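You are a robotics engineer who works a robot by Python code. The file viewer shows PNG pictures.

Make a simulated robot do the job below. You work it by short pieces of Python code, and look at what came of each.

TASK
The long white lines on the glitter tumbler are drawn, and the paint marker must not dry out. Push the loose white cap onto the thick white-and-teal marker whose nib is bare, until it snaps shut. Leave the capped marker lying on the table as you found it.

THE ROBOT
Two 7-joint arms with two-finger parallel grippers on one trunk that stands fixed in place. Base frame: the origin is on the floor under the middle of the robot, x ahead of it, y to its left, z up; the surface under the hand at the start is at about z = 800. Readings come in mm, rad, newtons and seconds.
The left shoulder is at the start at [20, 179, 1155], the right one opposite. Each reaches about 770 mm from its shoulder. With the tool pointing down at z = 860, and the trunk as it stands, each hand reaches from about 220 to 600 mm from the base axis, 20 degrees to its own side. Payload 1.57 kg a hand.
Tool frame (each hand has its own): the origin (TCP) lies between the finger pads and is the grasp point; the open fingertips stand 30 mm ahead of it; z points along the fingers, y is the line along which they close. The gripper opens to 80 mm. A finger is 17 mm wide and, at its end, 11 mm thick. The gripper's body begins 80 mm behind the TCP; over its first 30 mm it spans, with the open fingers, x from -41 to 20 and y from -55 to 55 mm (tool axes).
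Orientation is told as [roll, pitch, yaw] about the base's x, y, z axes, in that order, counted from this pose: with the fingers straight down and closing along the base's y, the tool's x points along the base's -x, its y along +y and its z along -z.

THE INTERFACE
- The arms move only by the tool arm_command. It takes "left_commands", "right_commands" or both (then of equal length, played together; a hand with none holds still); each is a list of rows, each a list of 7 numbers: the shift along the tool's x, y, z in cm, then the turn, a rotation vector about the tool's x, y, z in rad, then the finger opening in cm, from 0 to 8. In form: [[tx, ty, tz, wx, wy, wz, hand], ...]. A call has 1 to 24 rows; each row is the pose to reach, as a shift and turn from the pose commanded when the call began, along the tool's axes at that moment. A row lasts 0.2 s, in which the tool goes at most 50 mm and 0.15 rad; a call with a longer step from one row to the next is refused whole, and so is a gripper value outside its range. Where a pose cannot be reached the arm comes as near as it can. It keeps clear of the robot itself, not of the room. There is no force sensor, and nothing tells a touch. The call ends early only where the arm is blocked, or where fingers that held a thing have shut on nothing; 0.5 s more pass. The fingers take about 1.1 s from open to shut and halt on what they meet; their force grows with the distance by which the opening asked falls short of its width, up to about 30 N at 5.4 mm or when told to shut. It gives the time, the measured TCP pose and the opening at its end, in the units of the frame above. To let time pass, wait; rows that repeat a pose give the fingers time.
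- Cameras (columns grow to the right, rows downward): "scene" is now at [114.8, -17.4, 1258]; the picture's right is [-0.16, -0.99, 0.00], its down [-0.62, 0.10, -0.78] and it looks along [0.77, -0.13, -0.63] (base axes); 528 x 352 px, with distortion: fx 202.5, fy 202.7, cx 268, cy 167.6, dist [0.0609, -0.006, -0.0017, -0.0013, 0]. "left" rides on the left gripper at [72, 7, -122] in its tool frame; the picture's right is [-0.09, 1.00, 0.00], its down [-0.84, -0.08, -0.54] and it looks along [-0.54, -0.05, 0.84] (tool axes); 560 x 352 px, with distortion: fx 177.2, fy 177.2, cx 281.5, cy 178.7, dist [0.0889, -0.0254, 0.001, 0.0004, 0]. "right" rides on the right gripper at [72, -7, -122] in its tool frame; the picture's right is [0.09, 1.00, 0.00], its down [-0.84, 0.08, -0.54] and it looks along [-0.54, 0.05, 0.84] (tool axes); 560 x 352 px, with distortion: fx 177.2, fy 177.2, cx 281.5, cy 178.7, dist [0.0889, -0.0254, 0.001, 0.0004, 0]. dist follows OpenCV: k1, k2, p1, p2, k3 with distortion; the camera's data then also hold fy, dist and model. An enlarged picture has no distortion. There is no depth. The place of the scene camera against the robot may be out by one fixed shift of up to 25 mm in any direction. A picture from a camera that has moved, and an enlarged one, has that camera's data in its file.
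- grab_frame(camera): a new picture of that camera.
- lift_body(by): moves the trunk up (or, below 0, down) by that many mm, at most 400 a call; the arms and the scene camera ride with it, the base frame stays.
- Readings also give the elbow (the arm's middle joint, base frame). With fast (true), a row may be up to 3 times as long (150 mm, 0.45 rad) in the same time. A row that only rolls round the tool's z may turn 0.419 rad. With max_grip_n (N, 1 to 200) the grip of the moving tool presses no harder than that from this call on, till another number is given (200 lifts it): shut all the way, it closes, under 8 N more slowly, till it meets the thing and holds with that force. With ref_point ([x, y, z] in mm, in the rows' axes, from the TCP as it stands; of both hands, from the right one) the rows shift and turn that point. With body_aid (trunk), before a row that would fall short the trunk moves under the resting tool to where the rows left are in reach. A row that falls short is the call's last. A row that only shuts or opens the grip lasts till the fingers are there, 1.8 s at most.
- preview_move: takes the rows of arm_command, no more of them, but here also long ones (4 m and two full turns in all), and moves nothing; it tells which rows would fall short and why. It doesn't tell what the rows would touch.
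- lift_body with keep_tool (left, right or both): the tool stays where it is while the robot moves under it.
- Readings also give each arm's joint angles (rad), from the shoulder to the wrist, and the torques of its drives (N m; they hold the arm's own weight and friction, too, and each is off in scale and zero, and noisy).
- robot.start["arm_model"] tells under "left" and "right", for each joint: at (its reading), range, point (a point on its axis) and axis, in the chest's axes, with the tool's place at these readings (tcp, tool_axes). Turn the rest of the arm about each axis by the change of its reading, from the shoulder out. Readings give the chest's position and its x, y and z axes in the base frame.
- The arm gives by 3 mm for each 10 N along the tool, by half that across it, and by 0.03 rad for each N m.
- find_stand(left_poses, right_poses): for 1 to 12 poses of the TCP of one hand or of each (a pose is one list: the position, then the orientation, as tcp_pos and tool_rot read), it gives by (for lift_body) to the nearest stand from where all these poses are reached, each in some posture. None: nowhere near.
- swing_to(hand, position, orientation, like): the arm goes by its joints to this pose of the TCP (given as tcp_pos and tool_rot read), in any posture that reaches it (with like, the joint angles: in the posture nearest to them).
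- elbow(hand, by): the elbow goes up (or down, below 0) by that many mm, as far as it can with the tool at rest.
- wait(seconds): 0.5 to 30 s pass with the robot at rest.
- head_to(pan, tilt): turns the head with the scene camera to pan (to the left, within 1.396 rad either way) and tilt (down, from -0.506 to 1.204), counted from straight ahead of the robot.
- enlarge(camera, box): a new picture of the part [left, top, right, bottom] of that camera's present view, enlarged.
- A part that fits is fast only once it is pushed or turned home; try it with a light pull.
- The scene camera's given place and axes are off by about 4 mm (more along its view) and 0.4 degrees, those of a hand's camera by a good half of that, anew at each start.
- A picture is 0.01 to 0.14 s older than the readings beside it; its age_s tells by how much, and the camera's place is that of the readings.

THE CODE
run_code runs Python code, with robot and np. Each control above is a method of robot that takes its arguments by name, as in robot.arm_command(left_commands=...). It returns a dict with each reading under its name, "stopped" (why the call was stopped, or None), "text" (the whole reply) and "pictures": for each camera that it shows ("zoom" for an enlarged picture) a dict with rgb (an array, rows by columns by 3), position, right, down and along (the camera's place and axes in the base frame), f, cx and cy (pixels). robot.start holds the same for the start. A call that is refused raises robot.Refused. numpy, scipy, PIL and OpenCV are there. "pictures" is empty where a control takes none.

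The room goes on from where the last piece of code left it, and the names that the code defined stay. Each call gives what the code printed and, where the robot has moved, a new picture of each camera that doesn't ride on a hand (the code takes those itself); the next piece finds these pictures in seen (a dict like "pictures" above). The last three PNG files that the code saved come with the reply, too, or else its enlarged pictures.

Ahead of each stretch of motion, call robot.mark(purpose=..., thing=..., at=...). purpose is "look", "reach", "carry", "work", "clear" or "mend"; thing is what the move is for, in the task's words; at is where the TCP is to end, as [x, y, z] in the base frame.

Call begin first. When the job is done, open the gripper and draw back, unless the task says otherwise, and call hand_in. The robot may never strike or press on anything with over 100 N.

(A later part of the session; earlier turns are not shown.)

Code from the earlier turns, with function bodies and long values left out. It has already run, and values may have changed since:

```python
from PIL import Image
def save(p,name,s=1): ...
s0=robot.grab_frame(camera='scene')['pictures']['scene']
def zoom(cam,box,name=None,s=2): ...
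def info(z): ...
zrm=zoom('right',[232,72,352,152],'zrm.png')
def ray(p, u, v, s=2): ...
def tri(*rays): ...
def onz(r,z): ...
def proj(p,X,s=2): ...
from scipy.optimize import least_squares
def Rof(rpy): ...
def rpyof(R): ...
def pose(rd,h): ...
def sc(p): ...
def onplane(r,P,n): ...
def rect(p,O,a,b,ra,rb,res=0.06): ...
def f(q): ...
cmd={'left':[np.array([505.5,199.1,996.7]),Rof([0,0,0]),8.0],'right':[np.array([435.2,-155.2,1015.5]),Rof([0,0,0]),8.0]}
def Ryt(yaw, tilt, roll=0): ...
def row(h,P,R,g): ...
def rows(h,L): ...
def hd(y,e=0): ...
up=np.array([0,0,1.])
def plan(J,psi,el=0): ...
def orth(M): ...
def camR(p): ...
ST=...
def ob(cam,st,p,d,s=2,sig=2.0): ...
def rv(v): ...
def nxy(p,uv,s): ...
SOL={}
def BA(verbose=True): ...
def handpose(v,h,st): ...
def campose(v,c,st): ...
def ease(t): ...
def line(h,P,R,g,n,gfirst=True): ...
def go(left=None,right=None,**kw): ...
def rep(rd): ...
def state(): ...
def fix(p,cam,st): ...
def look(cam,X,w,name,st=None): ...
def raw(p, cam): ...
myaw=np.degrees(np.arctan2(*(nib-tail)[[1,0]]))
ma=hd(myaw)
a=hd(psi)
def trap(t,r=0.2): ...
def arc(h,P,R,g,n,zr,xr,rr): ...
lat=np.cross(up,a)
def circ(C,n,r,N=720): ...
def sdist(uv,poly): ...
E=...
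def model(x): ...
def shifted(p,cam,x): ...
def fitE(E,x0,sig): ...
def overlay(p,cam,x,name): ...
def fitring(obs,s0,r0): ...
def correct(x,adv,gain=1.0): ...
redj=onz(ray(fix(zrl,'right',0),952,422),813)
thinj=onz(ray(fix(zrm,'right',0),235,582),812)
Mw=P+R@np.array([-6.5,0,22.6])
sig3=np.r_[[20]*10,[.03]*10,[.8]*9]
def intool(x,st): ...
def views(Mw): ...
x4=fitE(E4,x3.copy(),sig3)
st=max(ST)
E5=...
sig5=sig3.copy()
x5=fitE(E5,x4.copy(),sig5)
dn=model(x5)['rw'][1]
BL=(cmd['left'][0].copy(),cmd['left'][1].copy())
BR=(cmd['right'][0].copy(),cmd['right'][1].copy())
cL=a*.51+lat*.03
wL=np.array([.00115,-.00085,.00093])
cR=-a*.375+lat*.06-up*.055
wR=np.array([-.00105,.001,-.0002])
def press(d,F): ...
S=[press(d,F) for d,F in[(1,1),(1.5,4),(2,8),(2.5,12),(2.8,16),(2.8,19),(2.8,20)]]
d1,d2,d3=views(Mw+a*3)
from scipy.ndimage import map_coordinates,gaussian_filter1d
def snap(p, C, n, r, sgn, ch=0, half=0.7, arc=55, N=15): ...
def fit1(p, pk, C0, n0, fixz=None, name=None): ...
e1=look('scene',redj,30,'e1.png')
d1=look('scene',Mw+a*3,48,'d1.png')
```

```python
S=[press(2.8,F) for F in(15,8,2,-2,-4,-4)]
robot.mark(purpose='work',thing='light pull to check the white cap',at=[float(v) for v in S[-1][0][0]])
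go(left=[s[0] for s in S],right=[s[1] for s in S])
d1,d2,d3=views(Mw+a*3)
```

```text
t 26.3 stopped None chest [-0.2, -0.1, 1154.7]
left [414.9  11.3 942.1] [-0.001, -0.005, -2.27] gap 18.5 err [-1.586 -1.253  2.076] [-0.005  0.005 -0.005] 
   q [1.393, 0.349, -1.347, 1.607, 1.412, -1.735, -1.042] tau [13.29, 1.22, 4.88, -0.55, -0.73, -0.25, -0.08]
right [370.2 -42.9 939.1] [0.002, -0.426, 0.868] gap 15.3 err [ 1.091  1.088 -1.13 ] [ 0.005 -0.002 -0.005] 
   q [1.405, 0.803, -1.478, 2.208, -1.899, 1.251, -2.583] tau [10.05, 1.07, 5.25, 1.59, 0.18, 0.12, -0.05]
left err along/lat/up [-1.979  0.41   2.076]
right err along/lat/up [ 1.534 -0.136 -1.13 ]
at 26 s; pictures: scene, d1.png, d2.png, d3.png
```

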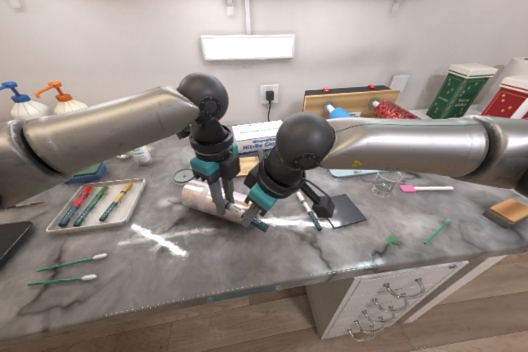

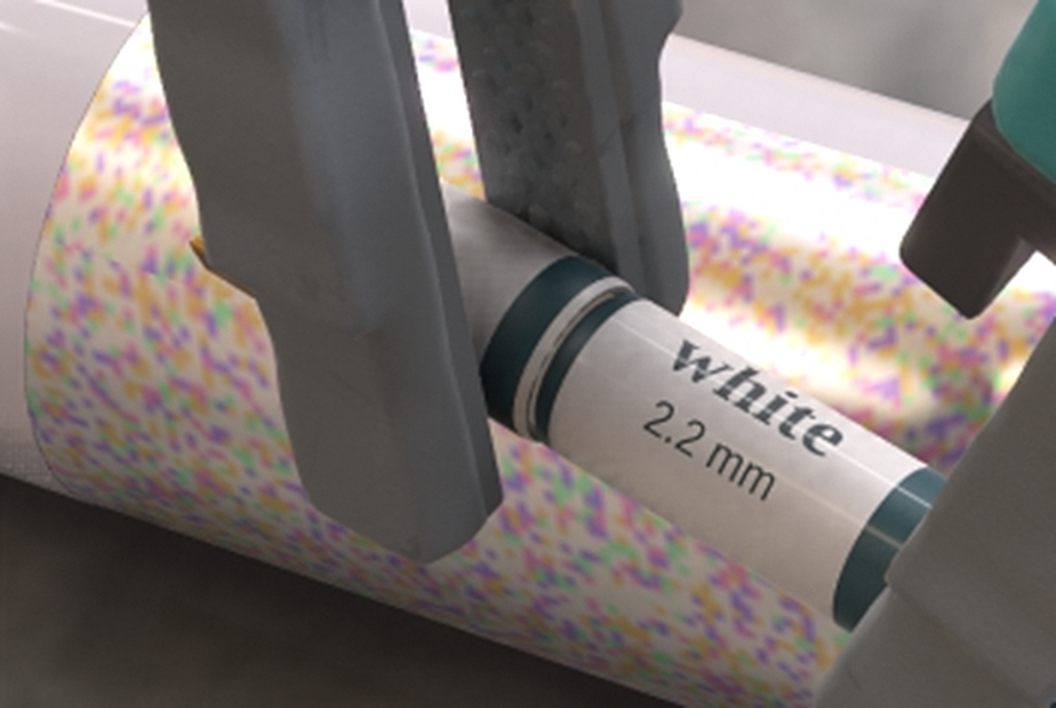

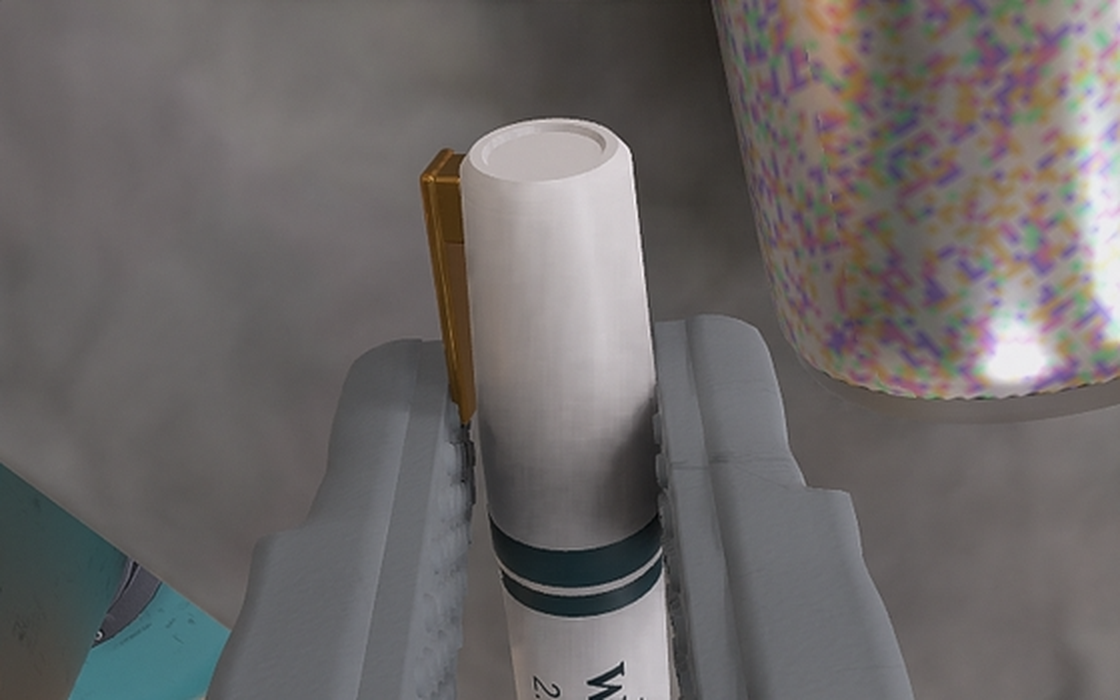

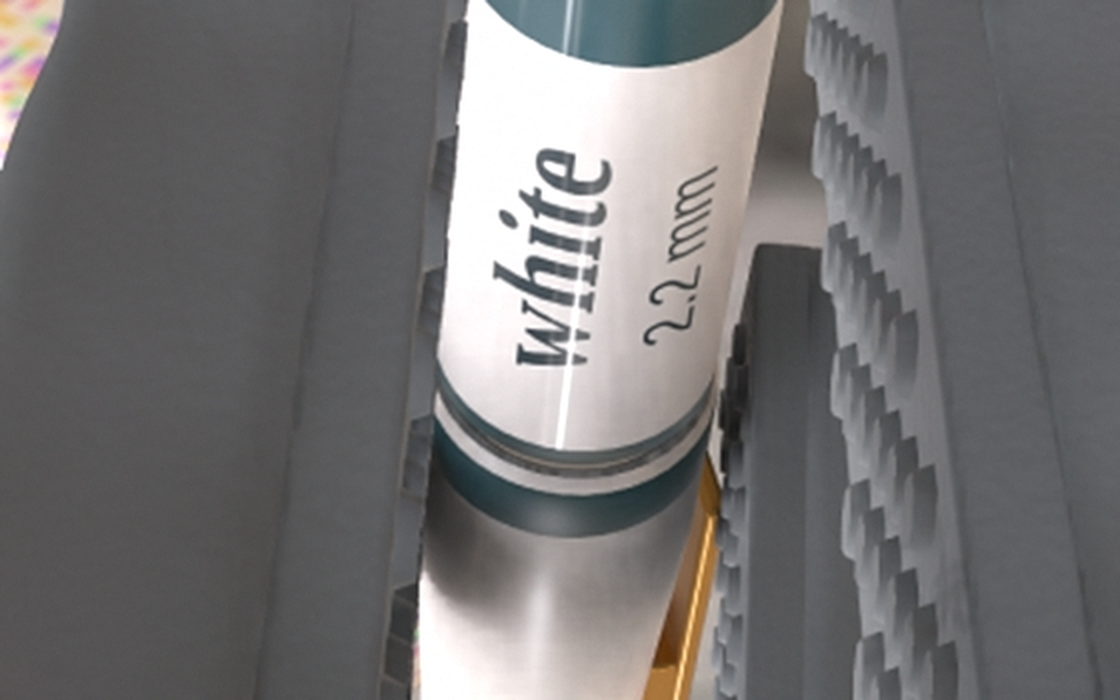

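```python
l_,r_=press(2.8,0);Pend=np.array([455,150,1010.])
LL=[l_,(l_[0],l_[1],4.0)]
n=6
for i in range(1,n+1):
    X=l_[0]+(Pend-l_[0])*trap((i-1.6)/(n-1.6),.3);X[2]=l_[0][2]+(Pend[2]-l_[0][2])*trap(i/4,.3)
    LL.append((X,rv(up*0.5*trap((i-1)/(n-1),.2))@l_[1],8.0))
LR=[r_]*len(LL)
print(robot.preview_move(left_commands=rows('left',LL),right_commands=rows('right',LR))['text']);print([w[0] for w in LL])
robot.mark(purpose='clear',thing='white cap',at=[float(v) for v in Pend])
go(left=LL,right=LR)
st=state();Pr_,Rr2=handpose(SOL,'right',st)
g1=look('scene',Mw-a*25,92,'g1.png');g3=look('right',Pr_+Rr2@np.array([12,0,20]),130,'g3.png');g4=look('right',Mw+a*5,76,'g4.png')
```

```text
every row is in reach
[array([415.267,  10.913, 940.024]), array([415.267,  10.913, 940.024]), array([415.267,  10.913, 950.437]), array([416.049,  13.65 , 975.012]), array([424.813,  44.33 , 999.587]), array([ 437.714,   89.488, 1010.   ]), array([ 450.114,  132.895, 1010.   ]), array([ 455.,  150., 1010.])]
t 28.7 stopped None chest [-0.0, -0.2, 1154.2]
left [ 456.3  150.3 1011. ] [-0.003, -0.009, -1.77] gap 79.9 err [1.3 0.3 1. ] [-0.005  0.004 -0.001] 
   q [1.545, 0.654, -1.311, 1.534, 1.548, -1.81, -0.894] tau [12.98, -1.21, 4.76, -0.15, 0.0, 0.14, 0.01]
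right [370.4 -42.4 939.6] [-0.002, -0.425, 0.87] gap 15.3 err [ 0.143  0.593 -0.85 ] [-0.002 -0.    -0.005] 
   q [1.408, 0.799, -1.477, 2.206, -1.897, 1.255, -2.585] tau [9.54, 0.34, 5.42, 0.63, -0.11, -0.29, -0.1]
at 29 s; pictures: scene, g1.png, g3.png, g4.png
```

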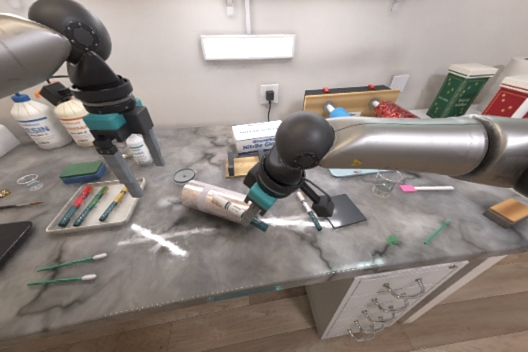

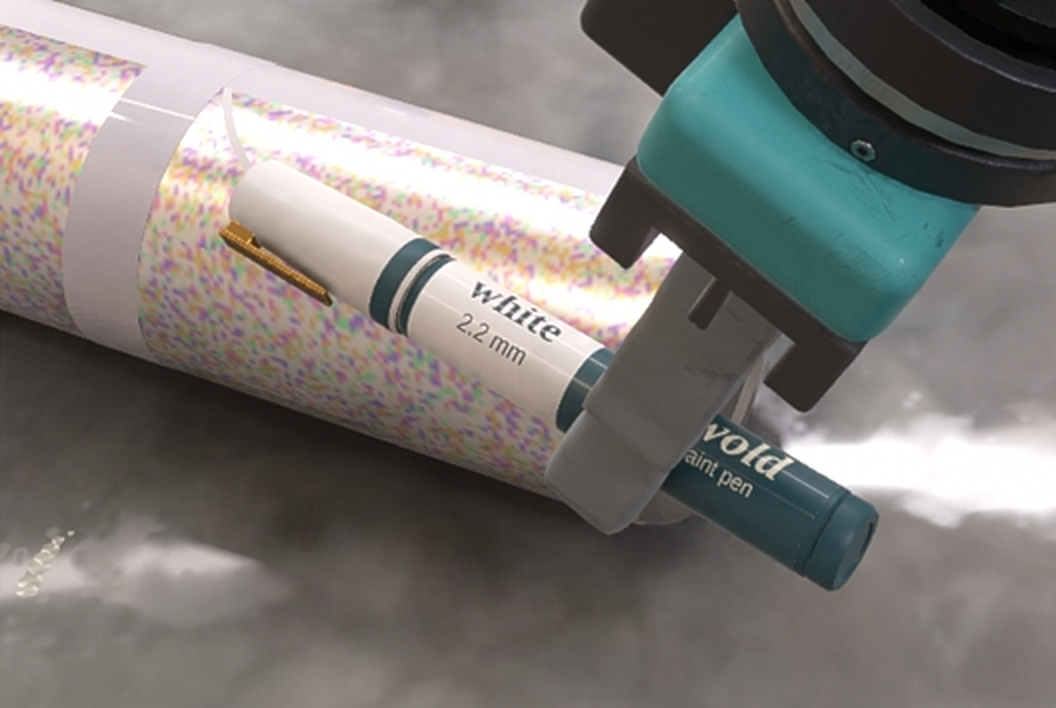

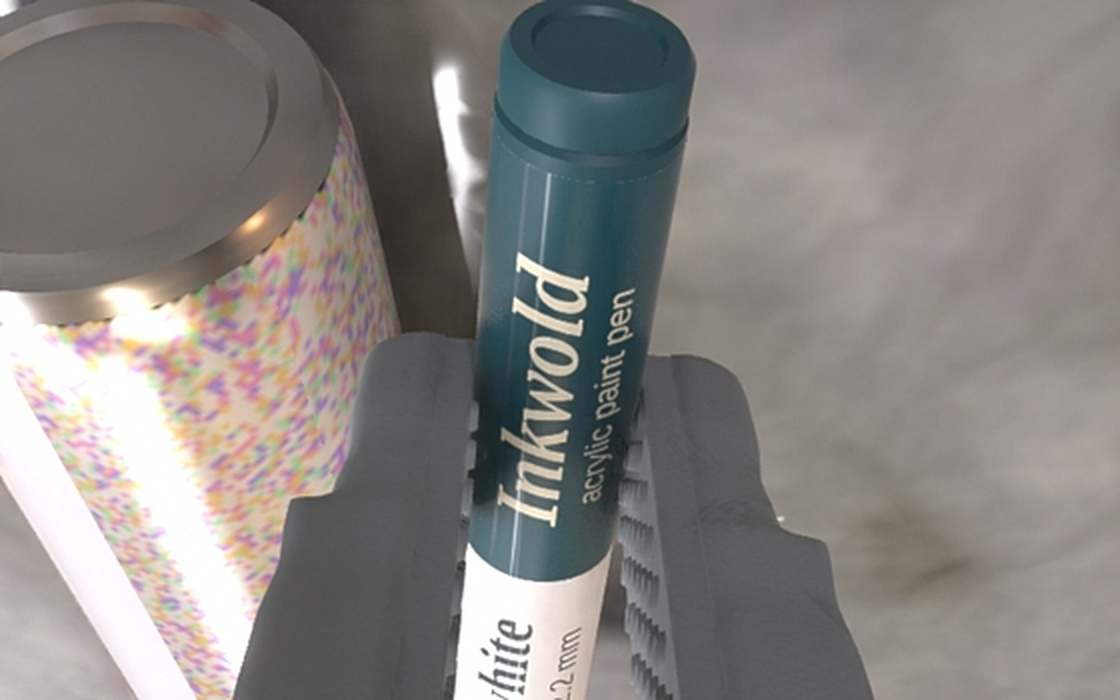

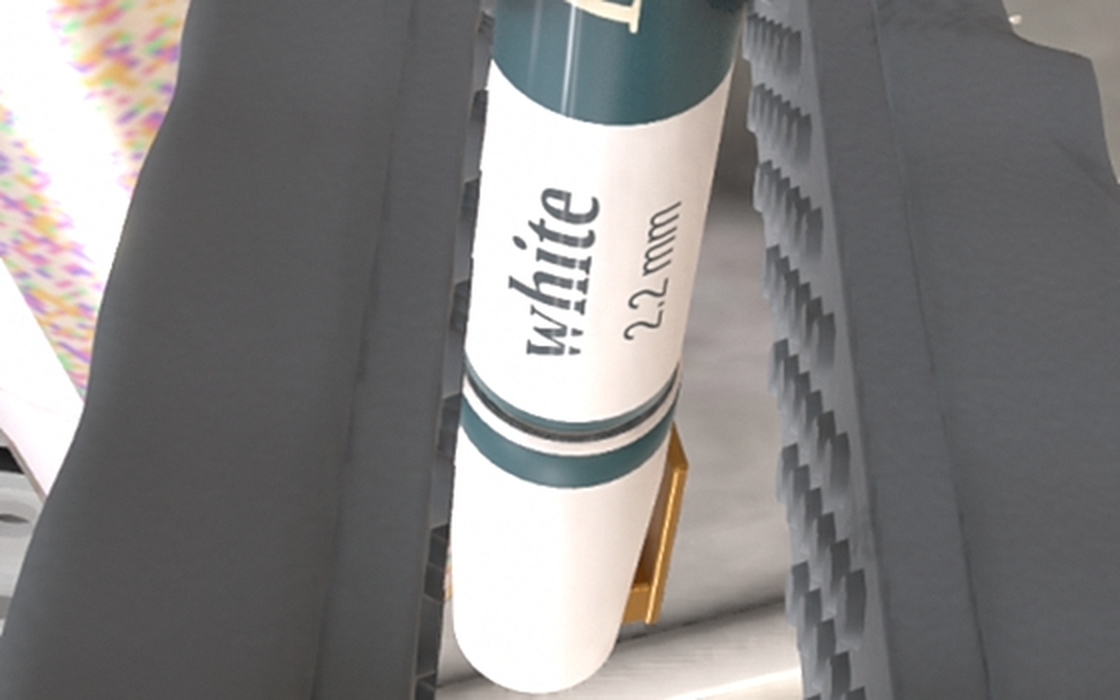

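```python
E6=[('scene',g1,'bf',[(422,236),(401,246),(382,270),(371,296),(370,314)]),
('scene',g1,'rw',[(457,260),(438,269),(420,291),(409,317),(408,336)]),
('scene',g1,'wt',[(603,347),(585,358),(567,381),(557,407),(557,426)]),
('scene',g1,'cr',[(230,205),(240,180),(262,162)]),('scene',g1,'tail',[(858,549)]),
('right',g3,'tail',[(601,44)]),('right',g4,'wt',[(497,66),(530,101),(570,120),(615,126),(660,120),(700,102),(728,75)]),
('right',g4,'rw',[(470,365),(500,398),(540,418),(575,423),(615,417),(650,400),(676,372)]),
('right',g4,'bf',[(470,440),(510,474),(570,489),(625,477),(660,450)]),
('right',g4,'cr',[(462,655),(495,684),(535,693),(575,684),(605,660)])]
x6=fitE(E6,x5.copy(),sig3);t6,d6=intool(x6,st)
# the same from the right camera alone, now and at the first grasp
def rfit(obs,st,t,d):
    P,R=handpose(SOL,'right',st)
    def F(q):
        T=P+R@q[:3];n=R@np.array([-np.cos(q[3]),q[4],np.sin(q[3])]);M={'tail':(T,),'wt':(T+n*57.52,n,8.35),'rw':(T+n*91.28,n,8.35)}
        return np.concatenate([(proj(p,M[k][0])[0]-uv[0]) if k=='tail' else sdist(np.array(uv,float),proj(p,circ(*M[k]))) for c,p,k,uv in obs if c=='right' and k in M])
    q=least_squares(F,np.r_[t,.4,0]).x;print(q,np.degrees(q[3]),'cross',q[2]+q[0]*np.tan(q[3]))
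rfit(E6,st,t6,d6);rfit(E,5,t6,d6)
```

```text
cap [-16.646   0.794   1.697  -0.873   5.17 ] marker [13.696  0.445  4.509 -0.373  5.785] 
shape [  8.6     7.399   0.976   5.433  42.076   7.501   8.339  33.353  67.126 124.639] cams [-0.91  -0.645 -0.402  1.228  0.23   1.163  0.244  0.243 -0.882] rms 0.4785784290378059 max 1.5631188203290094
mouth ahead of nib -30.472222551656955 to ring/white 2.8805100474000227 off lat 0.15205245602819956 up 0.25905797042656786 dyaw -0.49995004524431086 del -0.6147688169518819 sd [0.272 0.258 0.112 0.262] 0.3026156508227236
cap in tool [-153.692  -18.352   91.909] [ 0.866  0.49  -0.099] shoulder in left tool [-153.991  -18.344   92.199]
marker in tool [42.739  0.111 10.043] [-0.948 -0.003  0.318] crossing [ 0.    -0.033 24.398] 45.08556466471815
[42.372  0.192 11.209  0.318 -0.004] 18.20496593618293 cross 25.144470449793253
[37.832 -0.333  5.169  0.454  0.004] 25.993218840426056 cross 23.615157457011968
at 29 s; pictures: none, as the robot has not moved
```

```python
RP=Ryt(myaw+0.2,18.5);gpl=SOL['tail']+ma*(45.1-12);gpl[2]=808.3;PP=gpl-RP[:,2]*24.7
LR=arc('right',PP+up*10,RP,0,15,(7,15),(0,12),(0,12))
# clearance to the tumbler
T1=np.array([553,124,836.]);T0=np.array([452,-66,836.]);tn=(T1-T0)/np.linalg.norm(T1-T0)
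def dT(X):
    s=(X-T0)@tn;r=np.linalg.norm(X-T0-s*tn)-37;e=max(-s,s-np.linalg.norm(T1-T0));return np.hypot(max(r,0),max(e,0))
print([round(min(dT(P+R@(t6+d6*s)) for s in range(0,140,5))-9) for P,R,_ in LR])
pv=robot.preview_move(right_commands=rows('right',LR+[(PP,RP,0)]))['text'];print(pv,PP)
assert 'every row' in pv and min(min(dT(P+R@(t6+d6*s)) for s in range(0,140,5))-9 for P,R,_ in LR)>20
robot.mark(purpose='carry',thing='capped marker',at=[float(v) for v in PP])
go(right=LR)
st=state();Pr_,Rr2=handpose(SOL,'right',st);print([Pr_+Rr2@(t6+d6*s) for s in(0,45,136)])
g3=look('right',Pr_+Rr2@np.array([-10,0,28]),230,'g3.png');g1=look('left',gpl+ma*22+up*8,80,'g1.png')
```

```text
[61, 53, 46, 42, 40, 39, 43, 49, 53, 56, 59, 58, 58, 58, 58]
every row is in reach [ 411.265 -123.311  831.724]
t 32.1 stopped None chest [0.5, 0.3, 1153.8]
left [ 456.1  150.  1010.7] [-0.003, -0.008, -1.772] gap 79.9 err [1.1 0.  0.7] [-0.004  0.004 -0.003] 
   q [1.546, 0.653, -1.311, 1.534, 1.548, -1.812, -0.894] tau [12.86, -0.84, 5.51, -0.22, 0.12, 0.19, 0.0]
right [ 411.7 -123.9  841.4] [-0.001, -0.325, -0.57] gap 15.3 err [ 0.435 -0.589 -0.324] [-0.002 -0.001 -0.   ] 
   q [1.244, 0.661, -1.571, 1.932, -2.194, 1.571, -1.272] tau [10.52, 0.72, 5.27, 1.34, -0.16, 0.07, -0.02]
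[array([ 380.356, -103.69 ,  818.236]), array([ 418.156, -128.106,  818.28 ]), array([ 494.596, -177.481,  818.368])]
at 32 s; pictures: scene, g3.png, g1.png
```

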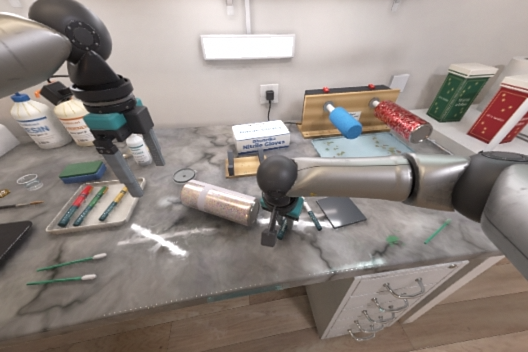

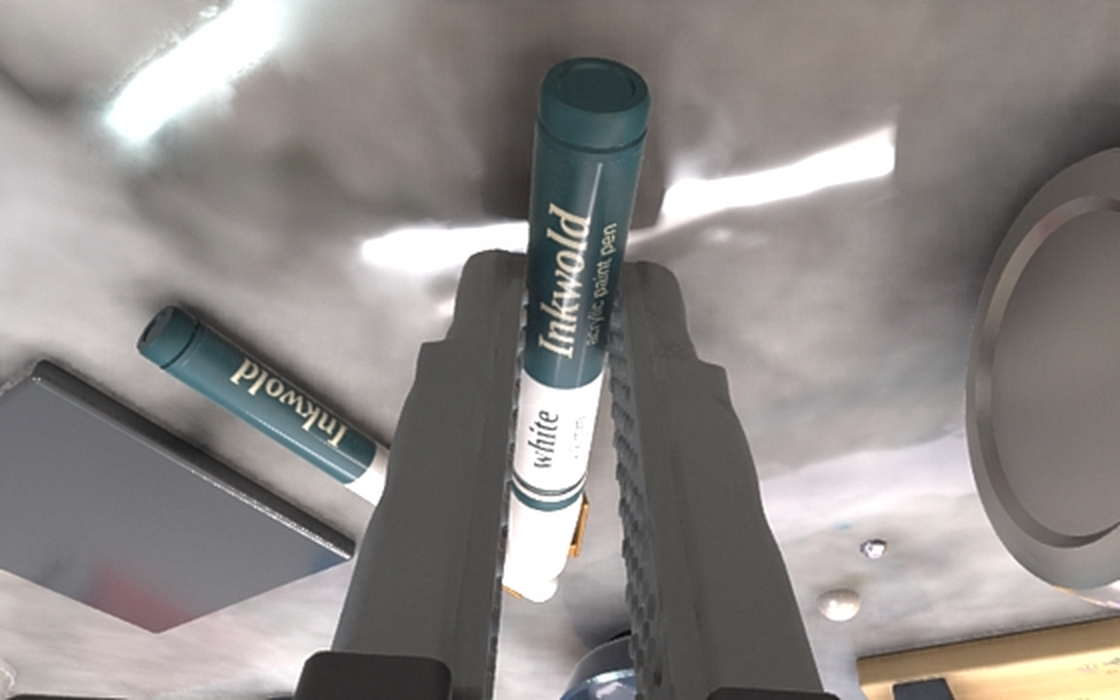

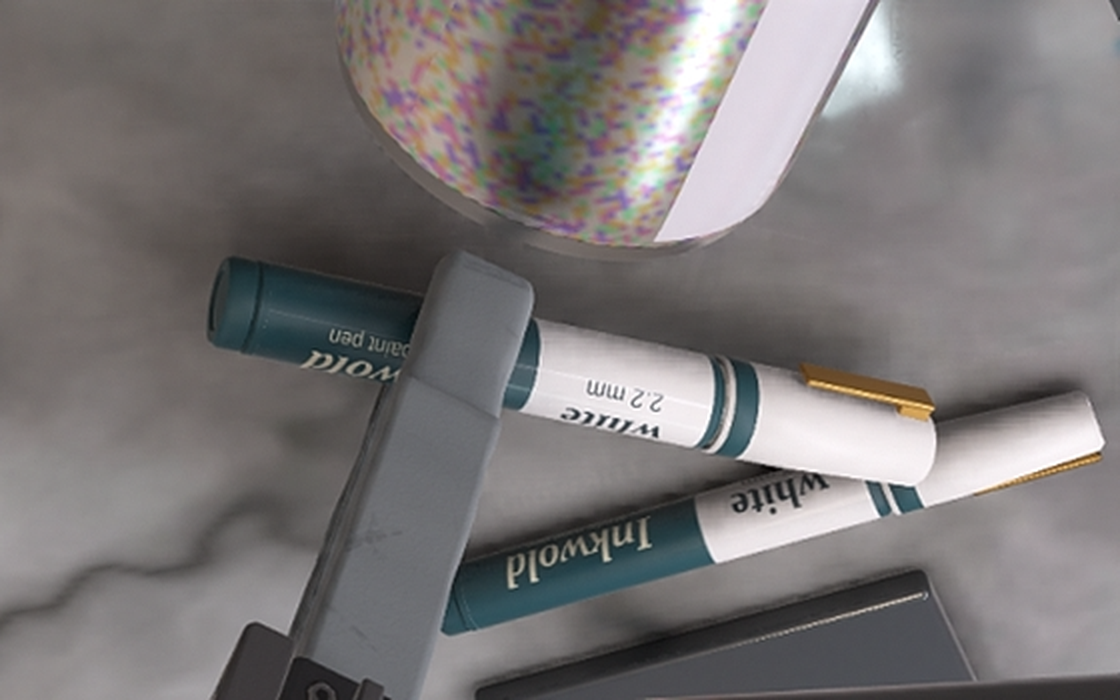

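```python
robot.mark(purpose='carry',thing='capped marker',at=[float(v) for v in PP])
go(right=[(PP+up*z,RP,0) for z in(5,1.5,0,0)]+[(PP,RP,3.4)])
st=state();Pr_,Rr2=handpose(SOL,'right',st)
g3=look('right',Pr_+Rr2@np.array([-10,0,28]),230,'g3.png');g1=look('left',gpl+ma*22+up*8,80,'g1.png')
```

```text
t 33.4 stopped None chest [0.5, 0.3, 1153.8]
left [ 456.1  150.  1010.7] [-0.003, -0.008, -1.772] gap 79.9 err [1.1 0.  0.7] [-0.004  0.004 -0.003] 
   q [1.546, 0.653, -1.311, 1.534, 1.548, -1.812, -0.894] tau [13.0, -0.53, 5.57, 0.04, 0.21, 0.1, -0.03]
right [ 411.  -122.7  831.4] [-0.002, -0.325, -0.57] gap 34.1 err [-0.265  0.611 -0.324] [-0.003 -0.001 -0.001] 
   q [1.227, 0.654, -1.583, 1.915, -2.213, 1.553, -1.272] tau [10.45, 0.79, 5.17, 1.5, -0.23, 0.08, 0.05]
at 33 s; pictures: scene, g3.png, g1.png
```

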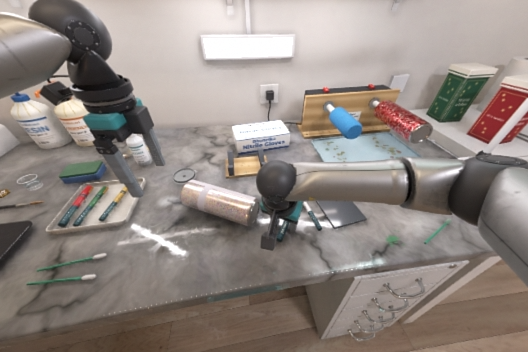

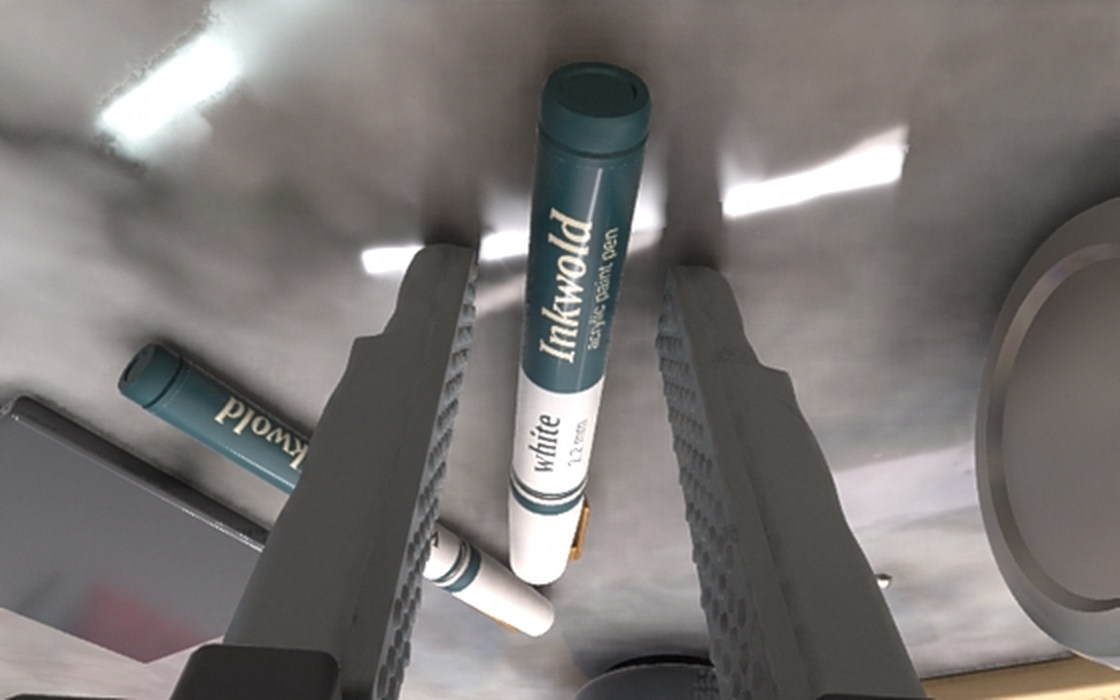

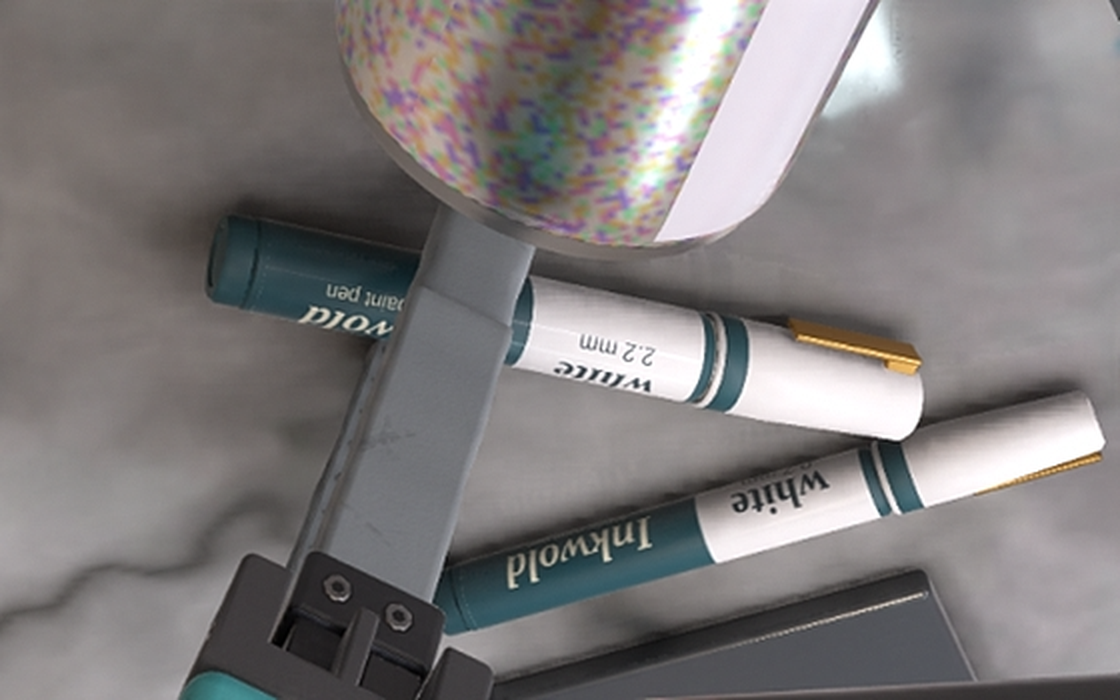

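```python
Pend=np.array([425,-175,1005.])
LR=arc('right',Pend,Ryt(-10,5),8.0,7,(0,7),(2,7),(2,7));LR=[(P,R,3.4 if i<2 else 8.0) for i,(P,R,g) in enumerate(LR)]
robot.mark(purpose='clear',thing='capped marker',at=[float(v) for v in Pend])
go(right=LR)
st=state()
f1=zoom('scene',[255,196,321,242],'f1.png');f2=look('right',gpl+ma*45,90,'f2.png')
s1=robot.grab_frame(camera='scene')['pictures']['scene']
Image.fromarray(np.vstack([s0['rgb'][110:310],s1['rgb'][110:310]])).resize((1320,1000),Image.LANCZOS).save('f3.png')
```

```text
t 35.4 stopped None chest [0.5, 0.3, 1153.8]
left [ 456.1  150.  1010.6] [-0.003, -0.008, -1.772] gap 79.9 err [1.1 0.  0.6] [-0.004  0.004 -0.003] 
   q [1.546, 0.653, -1.311, 1.534, 1.548, -1.812, -0.894] tau [13.12, -0.73, 5.41, -0.04, 0.14, 0.08, -0.06]
right [ 424.7 -175.6 1006.9] [0.004, -0.087, -0.171] gap 80.0 err [-0.3 -0.6  1.9] [ 0.004 -0.     0.004] 
   q [1.541, 0.824, -1.319, 1.806, -1.618, 1.758, -2.005] tau [10.78, -0.17, 5.5, 0.07, -0.1, 0.07, 0.06]
at 35 s; pictures: scene, f1.png, f2.png, f3.png
```

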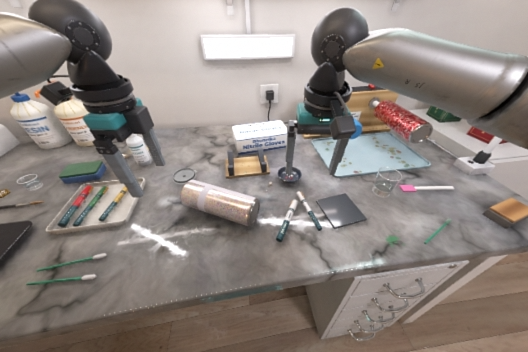

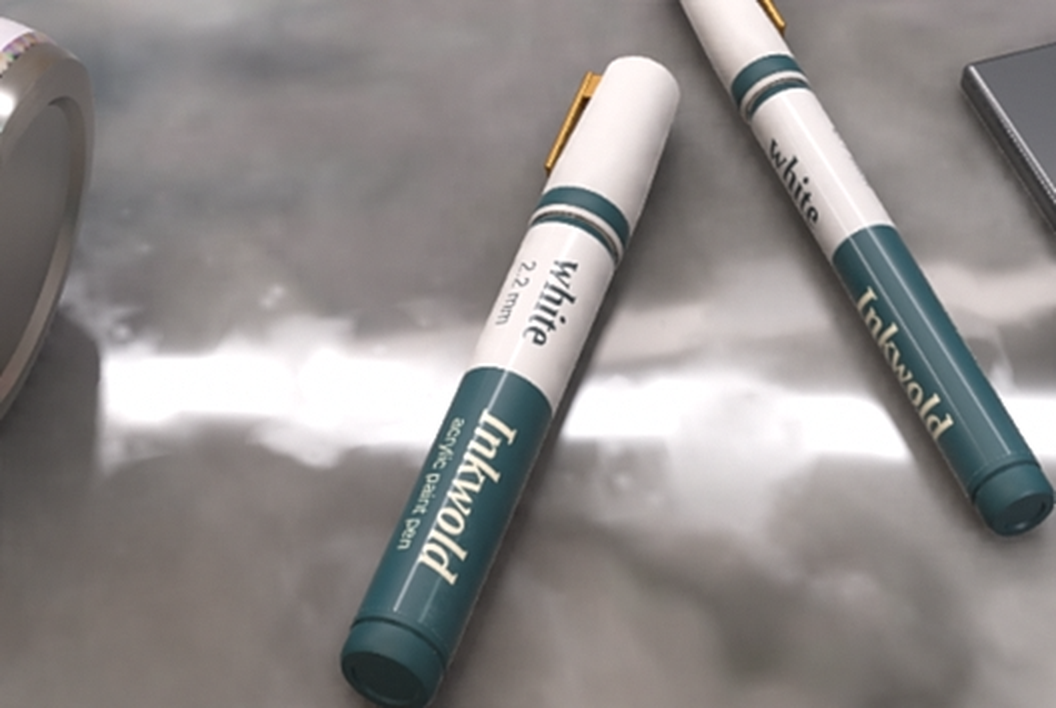

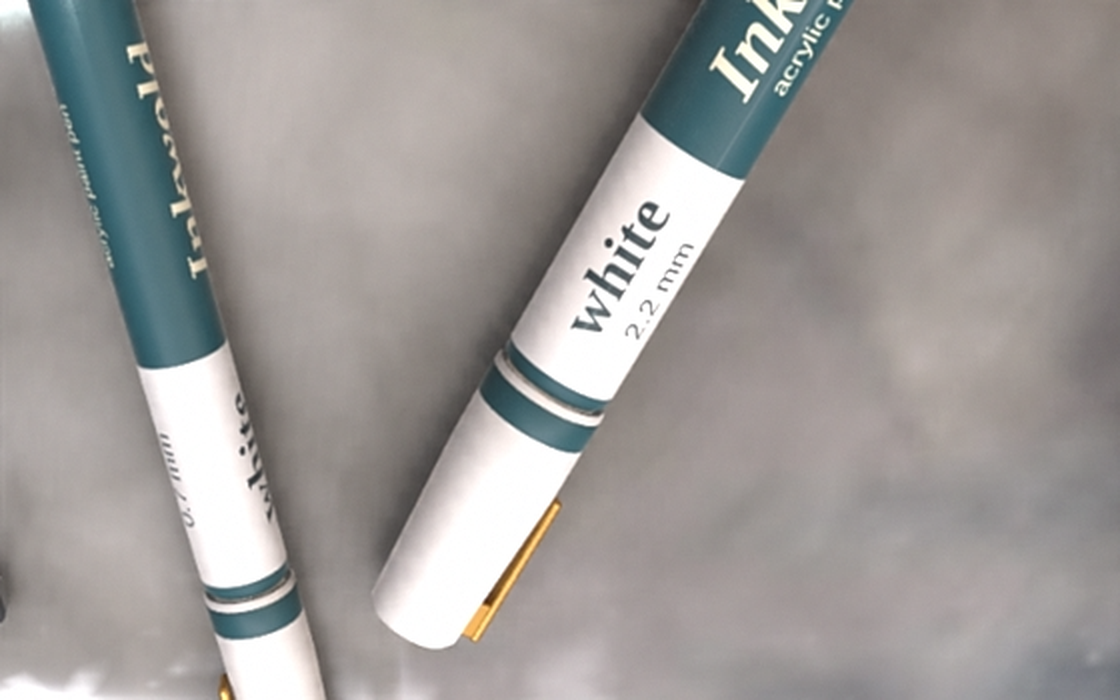

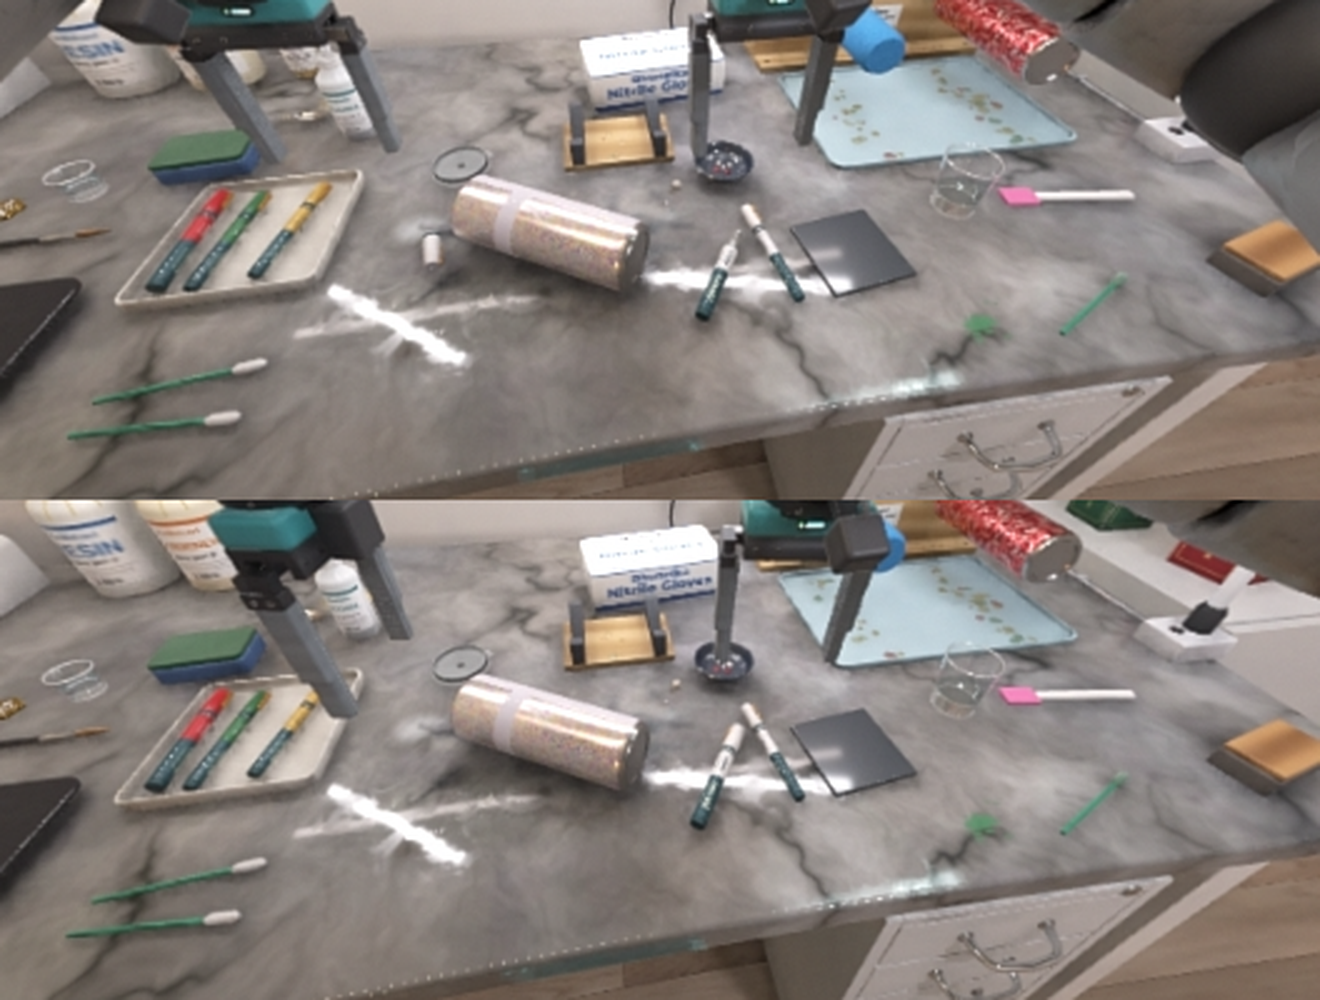

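Request:
hand_in()

```text
Handed in.
```

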